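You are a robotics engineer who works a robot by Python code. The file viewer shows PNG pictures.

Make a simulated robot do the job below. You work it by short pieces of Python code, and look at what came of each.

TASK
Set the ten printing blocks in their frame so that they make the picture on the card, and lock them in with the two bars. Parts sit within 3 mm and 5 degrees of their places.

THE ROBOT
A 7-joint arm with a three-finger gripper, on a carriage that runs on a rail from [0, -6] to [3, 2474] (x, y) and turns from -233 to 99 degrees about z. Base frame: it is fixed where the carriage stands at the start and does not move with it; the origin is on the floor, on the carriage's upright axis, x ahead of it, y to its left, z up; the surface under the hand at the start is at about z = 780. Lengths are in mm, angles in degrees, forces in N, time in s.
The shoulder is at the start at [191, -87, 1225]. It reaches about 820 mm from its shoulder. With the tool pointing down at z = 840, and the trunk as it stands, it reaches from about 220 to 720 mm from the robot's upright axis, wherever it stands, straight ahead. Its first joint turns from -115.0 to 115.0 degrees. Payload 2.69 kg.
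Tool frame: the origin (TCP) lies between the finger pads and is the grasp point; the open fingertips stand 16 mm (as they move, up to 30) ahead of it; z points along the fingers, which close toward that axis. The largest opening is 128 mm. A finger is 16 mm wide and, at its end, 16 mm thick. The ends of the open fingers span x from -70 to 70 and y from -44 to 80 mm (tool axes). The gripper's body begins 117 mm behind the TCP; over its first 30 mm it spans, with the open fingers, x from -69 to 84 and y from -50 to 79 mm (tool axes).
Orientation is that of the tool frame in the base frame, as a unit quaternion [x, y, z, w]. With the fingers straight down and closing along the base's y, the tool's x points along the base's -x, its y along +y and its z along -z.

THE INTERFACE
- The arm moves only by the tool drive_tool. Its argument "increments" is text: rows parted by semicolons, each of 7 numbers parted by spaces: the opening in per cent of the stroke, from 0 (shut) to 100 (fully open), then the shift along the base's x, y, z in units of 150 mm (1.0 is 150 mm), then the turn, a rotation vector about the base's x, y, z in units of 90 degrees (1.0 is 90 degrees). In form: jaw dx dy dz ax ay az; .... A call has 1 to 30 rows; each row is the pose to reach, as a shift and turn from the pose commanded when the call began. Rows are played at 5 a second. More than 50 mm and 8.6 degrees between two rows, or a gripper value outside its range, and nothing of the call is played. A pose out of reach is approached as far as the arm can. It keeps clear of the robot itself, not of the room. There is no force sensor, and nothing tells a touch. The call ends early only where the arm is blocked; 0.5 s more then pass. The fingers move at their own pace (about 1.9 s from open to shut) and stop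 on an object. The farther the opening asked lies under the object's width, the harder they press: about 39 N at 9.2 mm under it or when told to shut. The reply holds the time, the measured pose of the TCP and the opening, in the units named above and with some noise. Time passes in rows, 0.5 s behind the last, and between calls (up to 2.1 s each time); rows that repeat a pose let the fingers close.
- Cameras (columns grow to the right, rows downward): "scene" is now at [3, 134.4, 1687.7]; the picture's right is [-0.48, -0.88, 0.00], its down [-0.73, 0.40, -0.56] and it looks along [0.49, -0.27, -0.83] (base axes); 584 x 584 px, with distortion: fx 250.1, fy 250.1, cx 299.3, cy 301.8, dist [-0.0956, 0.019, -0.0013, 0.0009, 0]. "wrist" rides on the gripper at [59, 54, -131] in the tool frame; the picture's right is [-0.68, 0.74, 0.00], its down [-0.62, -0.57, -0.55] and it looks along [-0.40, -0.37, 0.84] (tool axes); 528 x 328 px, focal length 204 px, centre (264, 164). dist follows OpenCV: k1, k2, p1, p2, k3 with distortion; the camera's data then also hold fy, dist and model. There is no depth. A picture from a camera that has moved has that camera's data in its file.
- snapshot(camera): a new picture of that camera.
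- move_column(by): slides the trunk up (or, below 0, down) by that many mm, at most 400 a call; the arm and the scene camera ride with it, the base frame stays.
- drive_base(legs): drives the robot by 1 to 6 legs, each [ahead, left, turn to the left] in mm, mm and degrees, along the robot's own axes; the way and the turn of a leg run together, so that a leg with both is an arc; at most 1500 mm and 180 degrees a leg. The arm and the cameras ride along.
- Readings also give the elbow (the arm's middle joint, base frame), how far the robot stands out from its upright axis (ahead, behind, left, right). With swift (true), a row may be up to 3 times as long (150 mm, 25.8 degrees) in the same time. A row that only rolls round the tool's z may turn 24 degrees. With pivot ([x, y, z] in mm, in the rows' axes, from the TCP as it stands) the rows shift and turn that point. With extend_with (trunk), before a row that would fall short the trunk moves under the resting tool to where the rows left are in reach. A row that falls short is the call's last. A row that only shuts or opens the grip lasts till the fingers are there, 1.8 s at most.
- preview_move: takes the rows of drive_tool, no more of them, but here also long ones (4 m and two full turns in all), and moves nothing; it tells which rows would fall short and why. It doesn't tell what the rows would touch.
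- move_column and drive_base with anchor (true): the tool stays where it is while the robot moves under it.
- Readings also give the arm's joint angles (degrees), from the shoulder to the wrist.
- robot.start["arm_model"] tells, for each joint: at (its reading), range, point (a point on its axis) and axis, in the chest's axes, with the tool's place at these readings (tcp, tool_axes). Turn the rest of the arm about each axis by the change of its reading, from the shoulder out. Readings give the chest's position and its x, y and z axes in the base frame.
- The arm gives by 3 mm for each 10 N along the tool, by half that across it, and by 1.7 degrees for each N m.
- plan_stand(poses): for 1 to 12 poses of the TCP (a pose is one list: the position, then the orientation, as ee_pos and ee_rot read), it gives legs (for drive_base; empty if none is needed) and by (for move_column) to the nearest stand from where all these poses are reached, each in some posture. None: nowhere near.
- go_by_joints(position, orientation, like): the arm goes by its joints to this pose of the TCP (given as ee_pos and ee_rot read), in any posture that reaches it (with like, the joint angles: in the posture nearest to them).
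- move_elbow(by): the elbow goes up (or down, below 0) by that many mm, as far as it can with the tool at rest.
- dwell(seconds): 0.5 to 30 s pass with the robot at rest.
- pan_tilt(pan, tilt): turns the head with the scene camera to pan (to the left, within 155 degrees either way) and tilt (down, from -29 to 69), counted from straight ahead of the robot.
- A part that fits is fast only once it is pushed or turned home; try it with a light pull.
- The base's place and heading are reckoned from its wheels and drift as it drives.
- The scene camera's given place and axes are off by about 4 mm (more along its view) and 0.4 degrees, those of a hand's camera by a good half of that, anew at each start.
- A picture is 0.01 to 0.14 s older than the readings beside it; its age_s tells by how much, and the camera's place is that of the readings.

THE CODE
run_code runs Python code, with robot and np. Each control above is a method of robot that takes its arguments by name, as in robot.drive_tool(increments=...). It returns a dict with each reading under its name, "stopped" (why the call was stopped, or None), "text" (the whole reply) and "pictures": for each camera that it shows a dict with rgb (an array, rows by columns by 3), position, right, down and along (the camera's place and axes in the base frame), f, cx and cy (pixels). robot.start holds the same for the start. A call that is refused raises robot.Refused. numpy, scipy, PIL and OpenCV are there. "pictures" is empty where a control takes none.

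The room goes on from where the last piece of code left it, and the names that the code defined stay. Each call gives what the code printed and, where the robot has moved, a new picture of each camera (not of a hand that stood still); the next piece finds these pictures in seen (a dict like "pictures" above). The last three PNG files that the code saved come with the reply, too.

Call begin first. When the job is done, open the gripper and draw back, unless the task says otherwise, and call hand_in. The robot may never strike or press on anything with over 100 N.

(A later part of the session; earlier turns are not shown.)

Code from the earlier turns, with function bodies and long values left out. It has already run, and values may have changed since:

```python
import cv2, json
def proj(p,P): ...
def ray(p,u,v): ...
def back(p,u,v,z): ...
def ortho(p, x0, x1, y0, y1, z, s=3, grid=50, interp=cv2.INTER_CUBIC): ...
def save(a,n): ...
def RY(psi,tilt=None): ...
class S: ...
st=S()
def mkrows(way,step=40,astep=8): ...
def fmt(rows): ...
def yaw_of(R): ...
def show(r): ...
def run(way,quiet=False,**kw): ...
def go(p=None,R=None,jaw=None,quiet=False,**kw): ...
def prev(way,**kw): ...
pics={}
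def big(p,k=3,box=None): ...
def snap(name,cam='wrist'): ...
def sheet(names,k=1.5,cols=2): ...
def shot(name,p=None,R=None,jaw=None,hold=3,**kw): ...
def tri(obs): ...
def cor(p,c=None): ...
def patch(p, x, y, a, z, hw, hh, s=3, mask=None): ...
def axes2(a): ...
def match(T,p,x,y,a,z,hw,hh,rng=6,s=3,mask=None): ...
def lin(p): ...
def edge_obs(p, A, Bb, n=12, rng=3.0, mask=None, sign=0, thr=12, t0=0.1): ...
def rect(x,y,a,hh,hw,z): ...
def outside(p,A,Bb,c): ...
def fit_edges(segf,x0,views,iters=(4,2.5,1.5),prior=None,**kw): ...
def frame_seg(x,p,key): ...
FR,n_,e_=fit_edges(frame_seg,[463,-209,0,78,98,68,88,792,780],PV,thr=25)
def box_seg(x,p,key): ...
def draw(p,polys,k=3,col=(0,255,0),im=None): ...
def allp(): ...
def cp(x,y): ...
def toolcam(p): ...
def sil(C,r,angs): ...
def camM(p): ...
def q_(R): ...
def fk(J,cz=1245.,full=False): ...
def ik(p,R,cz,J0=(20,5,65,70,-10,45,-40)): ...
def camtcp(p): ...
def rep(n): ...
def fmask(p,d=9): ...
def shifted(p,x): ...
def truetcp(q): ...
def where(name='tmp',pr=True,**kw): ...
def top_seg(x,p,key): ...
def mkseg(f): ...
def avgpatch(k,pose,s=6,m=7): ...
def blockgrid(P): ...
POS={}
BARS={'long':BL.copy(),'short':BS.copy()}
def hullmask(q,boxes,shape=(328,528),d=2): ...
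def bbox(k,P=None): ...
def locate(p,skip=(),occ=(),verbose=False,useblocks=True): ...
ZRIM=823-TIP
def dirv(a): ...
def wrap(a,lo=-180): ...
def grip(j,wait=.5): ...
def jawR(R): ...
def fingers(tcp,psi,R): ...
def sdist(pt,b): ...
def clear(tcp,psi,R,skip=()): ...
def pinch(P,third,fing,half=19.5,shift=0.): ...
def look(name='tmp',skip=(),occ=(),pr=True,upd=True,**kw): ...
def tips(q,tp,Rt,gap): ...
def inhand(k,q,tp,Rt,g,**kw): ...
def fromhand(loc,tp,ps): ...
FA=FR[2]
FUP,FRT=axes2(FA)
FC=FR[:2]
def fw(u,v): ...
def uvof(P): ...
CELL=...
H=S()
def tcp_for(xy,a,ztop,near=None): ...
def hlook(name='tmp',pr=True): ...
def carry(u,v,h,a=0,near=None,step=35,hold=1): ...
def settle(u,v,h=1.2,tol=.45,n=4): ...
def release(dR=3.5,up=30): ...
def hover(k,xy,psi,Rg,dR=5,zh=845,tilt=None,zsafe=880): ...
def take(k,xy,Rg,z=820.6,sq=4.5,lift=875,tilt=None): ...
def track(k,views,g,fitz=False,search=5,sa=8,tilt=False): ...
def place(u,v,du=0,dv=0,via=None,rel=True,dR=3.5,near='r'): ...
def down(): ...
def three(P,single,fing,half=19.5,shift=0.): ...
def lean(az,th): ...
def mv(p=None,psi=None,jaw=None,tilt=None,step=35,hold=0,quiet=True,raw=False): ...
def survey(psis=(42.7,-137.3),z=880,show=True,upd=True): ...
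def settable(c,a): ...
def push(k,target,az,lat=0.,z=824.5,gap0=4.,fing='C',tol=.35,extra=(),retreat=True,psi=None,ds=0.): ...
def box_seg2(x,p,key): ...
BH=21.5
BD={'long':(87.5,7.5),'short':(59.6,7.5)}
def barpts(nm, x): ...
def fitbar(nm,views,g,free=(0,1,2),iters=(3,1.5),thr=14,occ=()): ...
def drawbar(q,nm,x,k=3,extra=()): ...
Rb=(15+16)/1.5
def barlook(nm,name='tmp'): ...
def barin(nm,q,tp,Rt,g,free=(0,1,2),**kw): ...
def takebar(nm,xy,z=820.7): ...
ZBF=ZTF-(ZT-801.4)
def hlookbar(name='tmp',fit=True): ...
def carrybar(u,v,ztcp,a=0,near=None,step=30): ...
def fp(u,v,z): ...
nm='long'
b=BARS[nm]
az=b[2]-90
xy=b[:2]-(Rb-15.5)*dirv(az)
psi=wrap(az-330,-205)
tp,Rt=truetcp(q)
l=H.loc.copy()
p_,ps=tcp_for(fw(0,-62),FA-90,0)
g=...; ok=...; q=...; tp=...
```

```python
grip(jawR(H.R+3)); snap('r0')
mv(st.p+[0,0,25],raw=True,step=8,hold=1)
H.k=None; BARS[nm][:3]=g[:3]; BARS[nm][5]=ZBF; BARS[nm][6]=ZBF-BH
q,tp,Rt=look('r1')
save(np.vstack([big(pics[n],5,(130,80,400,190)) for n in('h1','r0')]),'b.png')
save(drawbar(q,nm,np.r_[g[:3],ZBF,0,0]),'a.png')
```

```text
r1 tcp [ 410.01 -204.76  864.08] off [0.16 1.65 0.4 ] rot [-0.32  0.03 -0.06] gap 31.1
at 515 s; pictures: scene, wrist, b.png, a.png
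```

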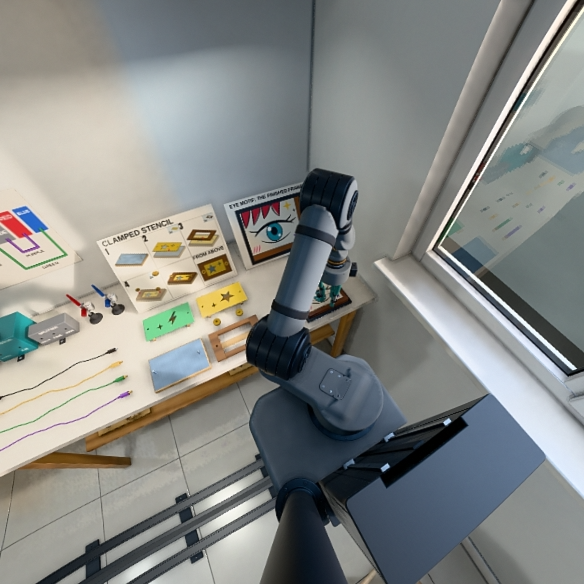

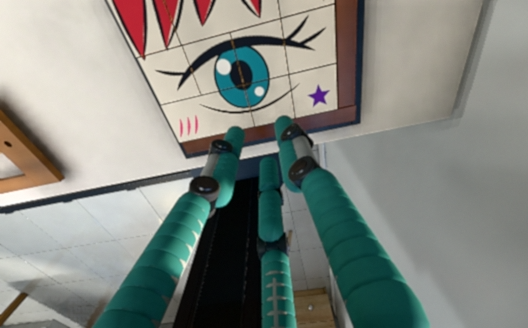

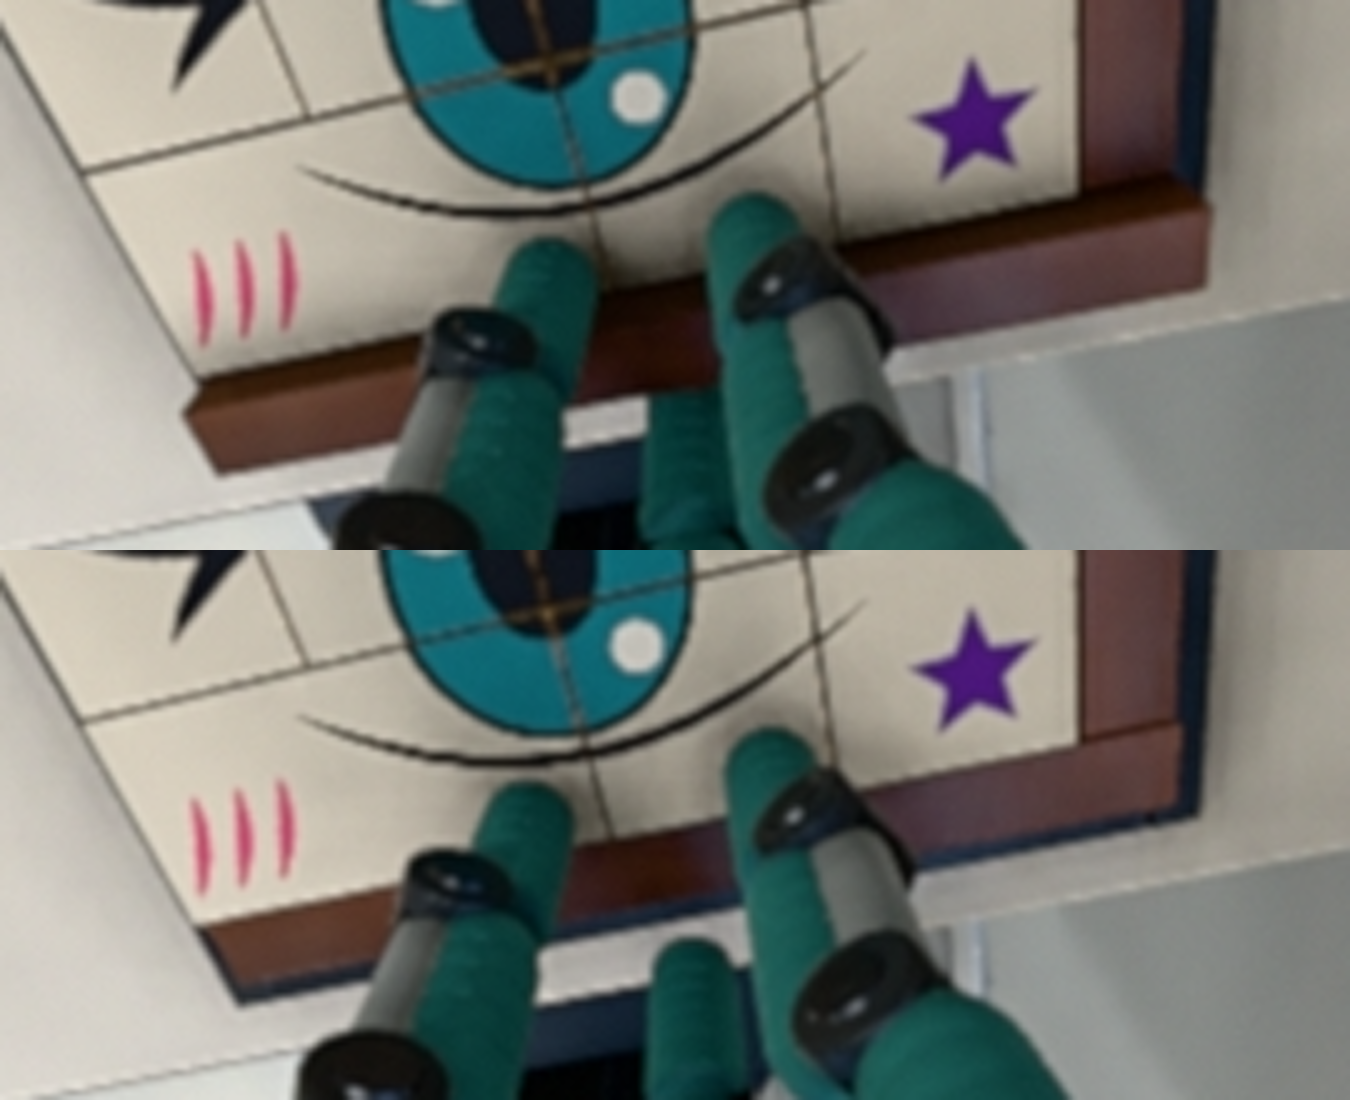

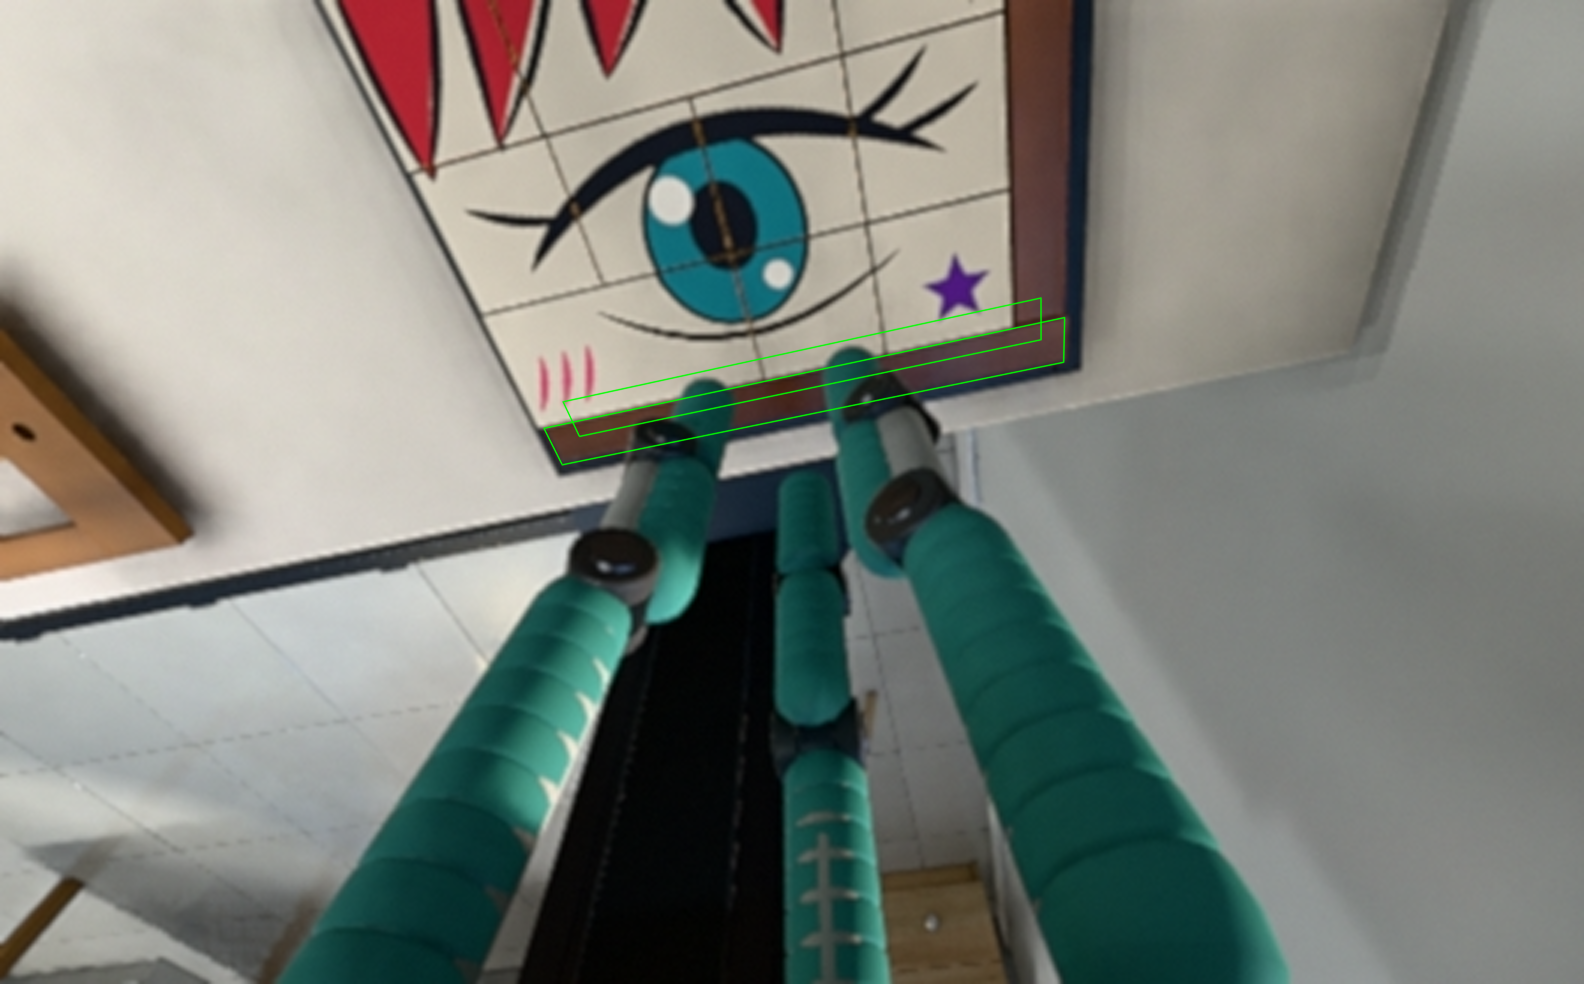

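```python
def press(u,v,az,psi,R=16.):
    c=fw(u,v)-R*dirv(az+FA)
    mv([*(st.p+st.off)[:2],max(860,st.p[2])]); mv([*c,860],psi+FA,jaw=jawR(R)); mv([*c,846],step=10,hold=2); look(pr=False)
    mv([*c,839],step=5,hold=1); look(pr=False)
    mv([*c,831],step=2,hold=2); o=st.off.copy(); q,tp,Rt=look(pr=False,upd=False)
    print('press at',u,v,'finger',uvof([*(tp[:2]+R*dirv(az+FA)),0])[:2],'stopped at TCP z %.1f'%tp[2],'stands out',st.last['stands out'][3])
    mv([*c,860],step=10)
press(-55,-61,0,-90); press(45,-61,0,-90)
press(80.5,45,90,0,R=14); press(80.5,-10,90,0,R=14)
mv([470,-250,880]); qs=survey(psis=(-137.3,-47.3,42.7,132.7))
save(sheet(['sv0','sv1','sv2','sv3']),'b.png')
```

```text
press at -55 -61 finger [-55.15 -60.8 ] stopped at TCP z 834.0 stands out 220.0
press at 45 -61 finger [ 45.27 -61.38] stopped at TCP z 833.6 stands out 321.0
press at 80.5 45 finger [81.24 45.1 ] stopped at TCP z 833.3 stands out 359.0
press at 80.5 -10 finger [80.42 -9.78] stopped at TCP z 833.3 stands out 357.0
 hair1 [-68.02  48.63   1.06] off nominal [-0.02  0.63] e 1.1 [array([ 0. ,  0.1, -0. ]), array([-0. , -0.1, -0. ]), array([-0.4,  0.9, -0.3]), array([1.3, 0.7, 0. ])]
 hair2 [-8.19 48.76  0.29] off nominal [-0.19  0.76] e 0.8 [array([-0.1,  0. ,  0. ]), array([ 0.1, -0.1, -0.1]), array([-0.3,  0.5, -0.3]), array([ 0.7, -0.3,  0.1])]
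 spark [51.2  48.15  0.47] off nominal [-0.8   0.15] e 0.3 [array([-0.4,  0.2,  0.3]), array([ 0. , -0.2, -0.1]), array([-0.2,  0.4,  0. ]), array([ 0.4, -0.3,  0.1])]
 lashL [-66.94   8.82   0.03] off nominal [1.06 0.82] e 0.5 [array([-0. ,  0. ,  0.1]), array([ 0. , -0.2, -0.1]), array([-0.5,  0.5, -0.2]), array([ 0.8, -0.2,  0.1])]
  eyeL [-28.02   8.99   0.17] off nominal [-0.02  0.99] e 0.9 [array([-0.1,  0.1,  0.1]), array([ 0.1, -0.2, -0.1]), array([-0.4,  0.5, -0.3]), array([ 0.9, -0.2, -0.1])]
  eyeR [12.11  9.05  0.17] off nominal [0.11 1.05] e 0.8 [array([-0.1,  0.1, -0.1]), array([-0.1, -0.2, -0.1]), array([-0.4,  0.5,  0.2]), array([ 0.7, -0.2,  0. ])]
 lashR [51.37  9.24 -0.05] off nominal [-0.63  1.24] e 0.6 [array([-0.4,  0.2,  0. ]), array([-0.2, -0.2,  0. ]), array([-0.5,  0.5, -0.1]), array([ 0.4, -0.2, -0. ])]
 blush [-48.02 -30.23   0.2 ] off nominal [-0.02  1.77] e 0.4 [array([-0.1,  0.1, -0.2]), array([-0. , -0.2, -0.2]), array([-0.4,  0.3, -0.1]), array([ 0.7, -0.2,  0.1])]
  eyeB [ 11.91 -30.74  -0.39] off nominal [-0.09  1.26] e 0.7 [array([-0. ,  0.2,  0.4]), array([ 0.1, -0.2,  0.2]), array([-0.2,  0.4,  0.4]), array([ 0.9, -0.1,  0.4])]
  star [ 51.47 -31.06   0.12] off nominal [-0.53  0.94] e 0.4 [array([-0.1,  0.2,  0.1]), array([ 0. , -0.4,  0.2]), array([-0.3,  0.2,  0.2]), array([ 0.6, -0.2,  0.1])]
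at 555 s; pictures: scene, wrist, a.png, b.png
```

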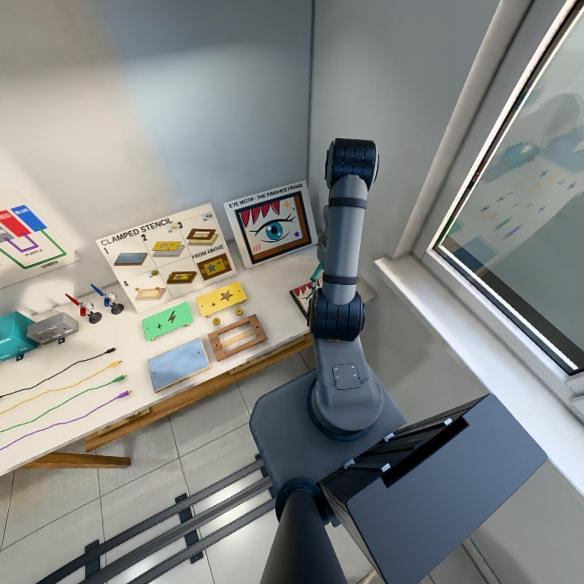

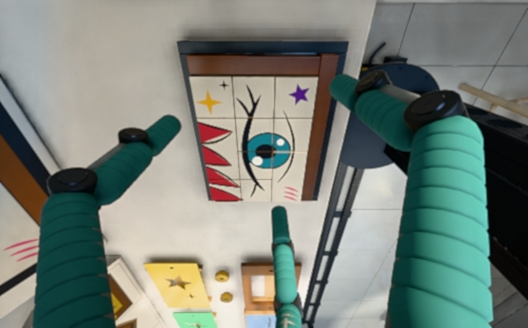

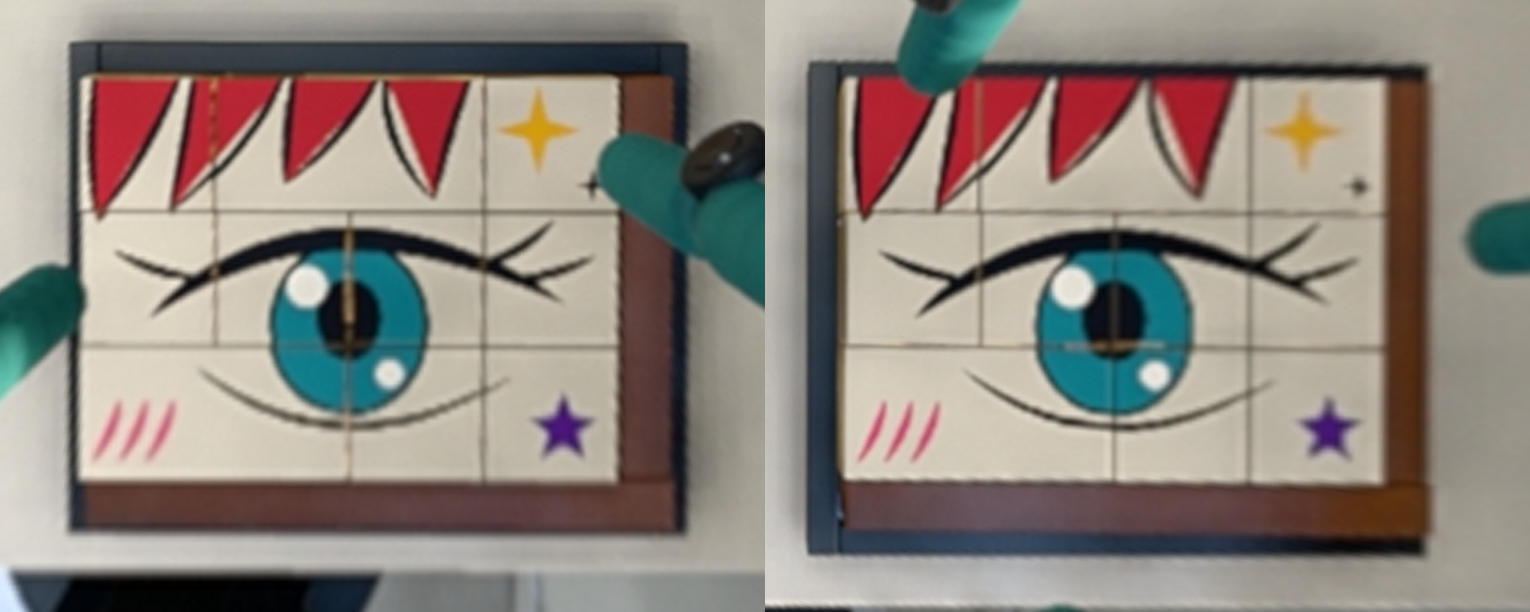

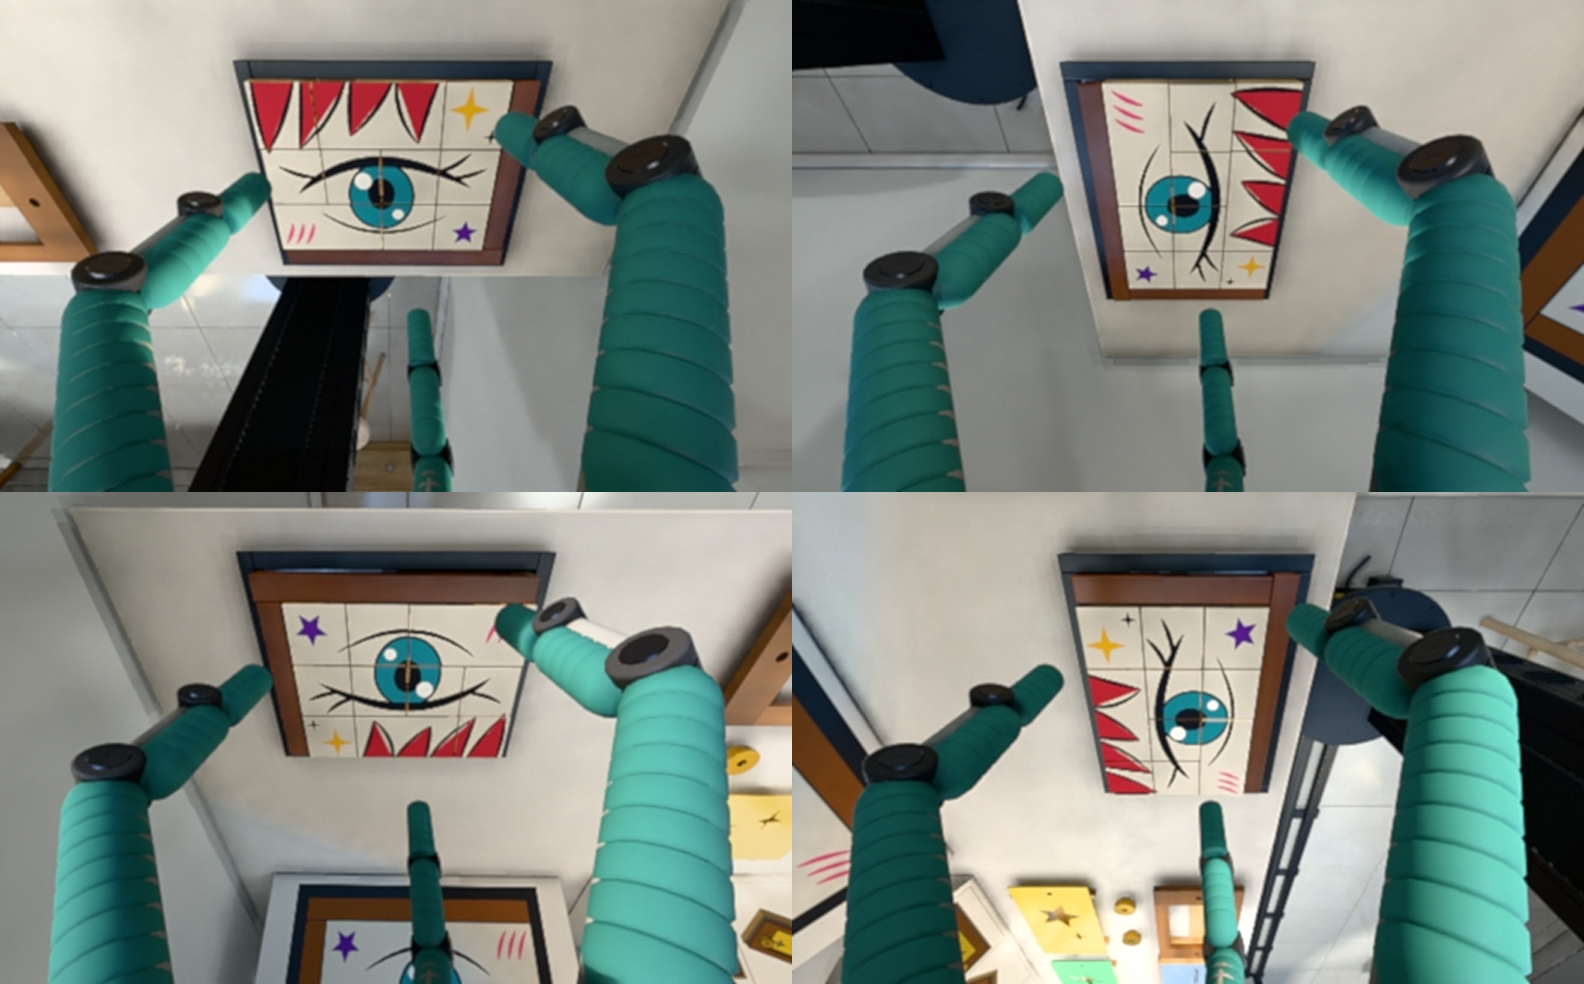

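```python
def bar_top(nm,g):
    hh,hw=BD[nm]
    def seg(x,p,key):
        T=rect(x[0],x[1],x[2],hh,hw,ZBF); al={i:(T[i],T[(i+1)%4]) for i in range(4)}
        if key is not None: return al[key]
        # only the edges toward the frame's walls, seen against the dark rim
        return {i:e for i,e in al.items() if np.abs(uvof([*((e[0]+e[1])/2)[:2],0])[:2]/[88,68]).max()>.9 and outside(p,*e,x[:2])<10}
    return fit_edges(seg,g,qs,iters=(2,1.5),thr=6)
for nm,g,nom in(('long',[*fw(0,-59),FA-90],(0,-60,-90)),('short',[*fw(79.5,8.5),FA],(80,8,0))):
    x_,n_,e_=bar_top(nm,g); print(nm,uvof(x_),'off nominal',uvof(x_)-nom,n_,e_); BARS[nm][:3]=x_
o=patch(qs[0],*FC,FA,ZBF,104,84,5)[0].copy()
for nm in BARS:
    P=np.array([uvof([*c[:2],0])[:2] for c in rect(*BARS[nm][:6])]); cv2.polylines(o,[np.round(np.c_[(P[:,0]+104)*5,(84-P[:,1])*5]).astype('i4')],True,(0,255,0),1)
save(o,'a.png')
mv([*(st.p+st.off)[:2],960]); r=mv([470,-130,1020],42.7,jaw=100,hold=2); print(r['text'])
```

```text
long [  1.06 -59.38 -90.64] off nominal [ 1.06  0.62 -0.64] 103 0.2830553874003415
short [80.5   7.82 -0.35] off nominal [ 0.5  -0.18 -0.35] 87 0.4890671828071593
time_s: 558.7
ee_pos: [469.8, -128.7, 1021.2]
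ee_rot: [-0.364, 0.931, -0.001, 0.0]
finger_gap: 127.8
joint angles: [8.7, 13.7, 8.1, 122.2, -15.5, 57.9, -80.5]
elbow: [285.9, -54.8, 1424.0]
joints allow a turn about the tool's z of: [270.0, -100.0]
trunk travel left (down, up): [-762.0, 228.0]
robot x, y, heading: [-0.1, 2.3, 0.1]
stands out: [558.0, 219.0, 2684.0, 219.0]
chest position: [1.4, -0.9, 1146.1]
chest axes: [[1.0, 0.0, -0.0001], [0.0, 1.0, 0.0002], [0.0001, -0.0002, 1.0]]
head pan, tilt: [-28.6, 56.0]
at 559 s; pictures: scene, wrist, a.png
```

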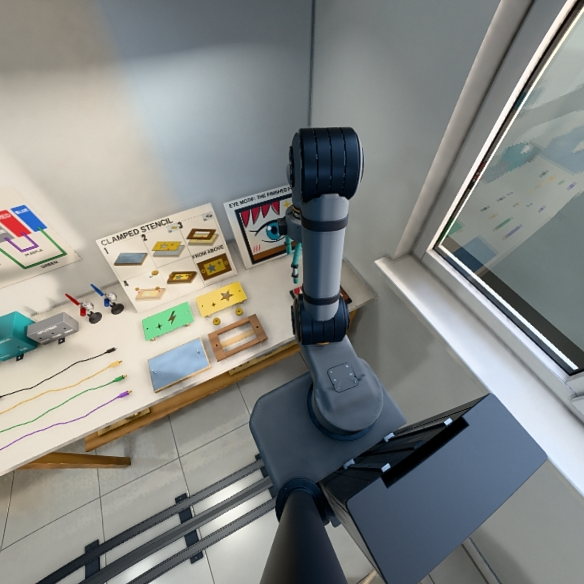

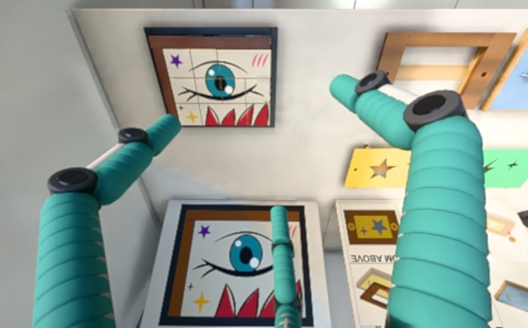

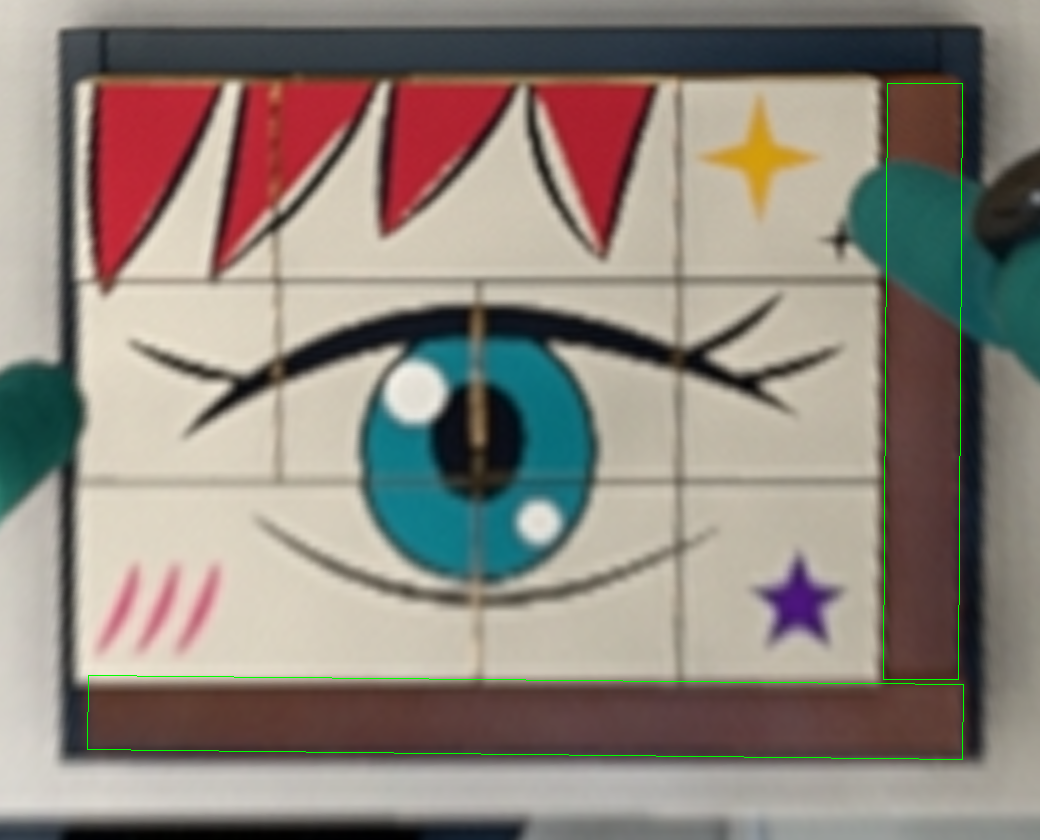

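Request:
hand_in()

```text
Handed in.
```

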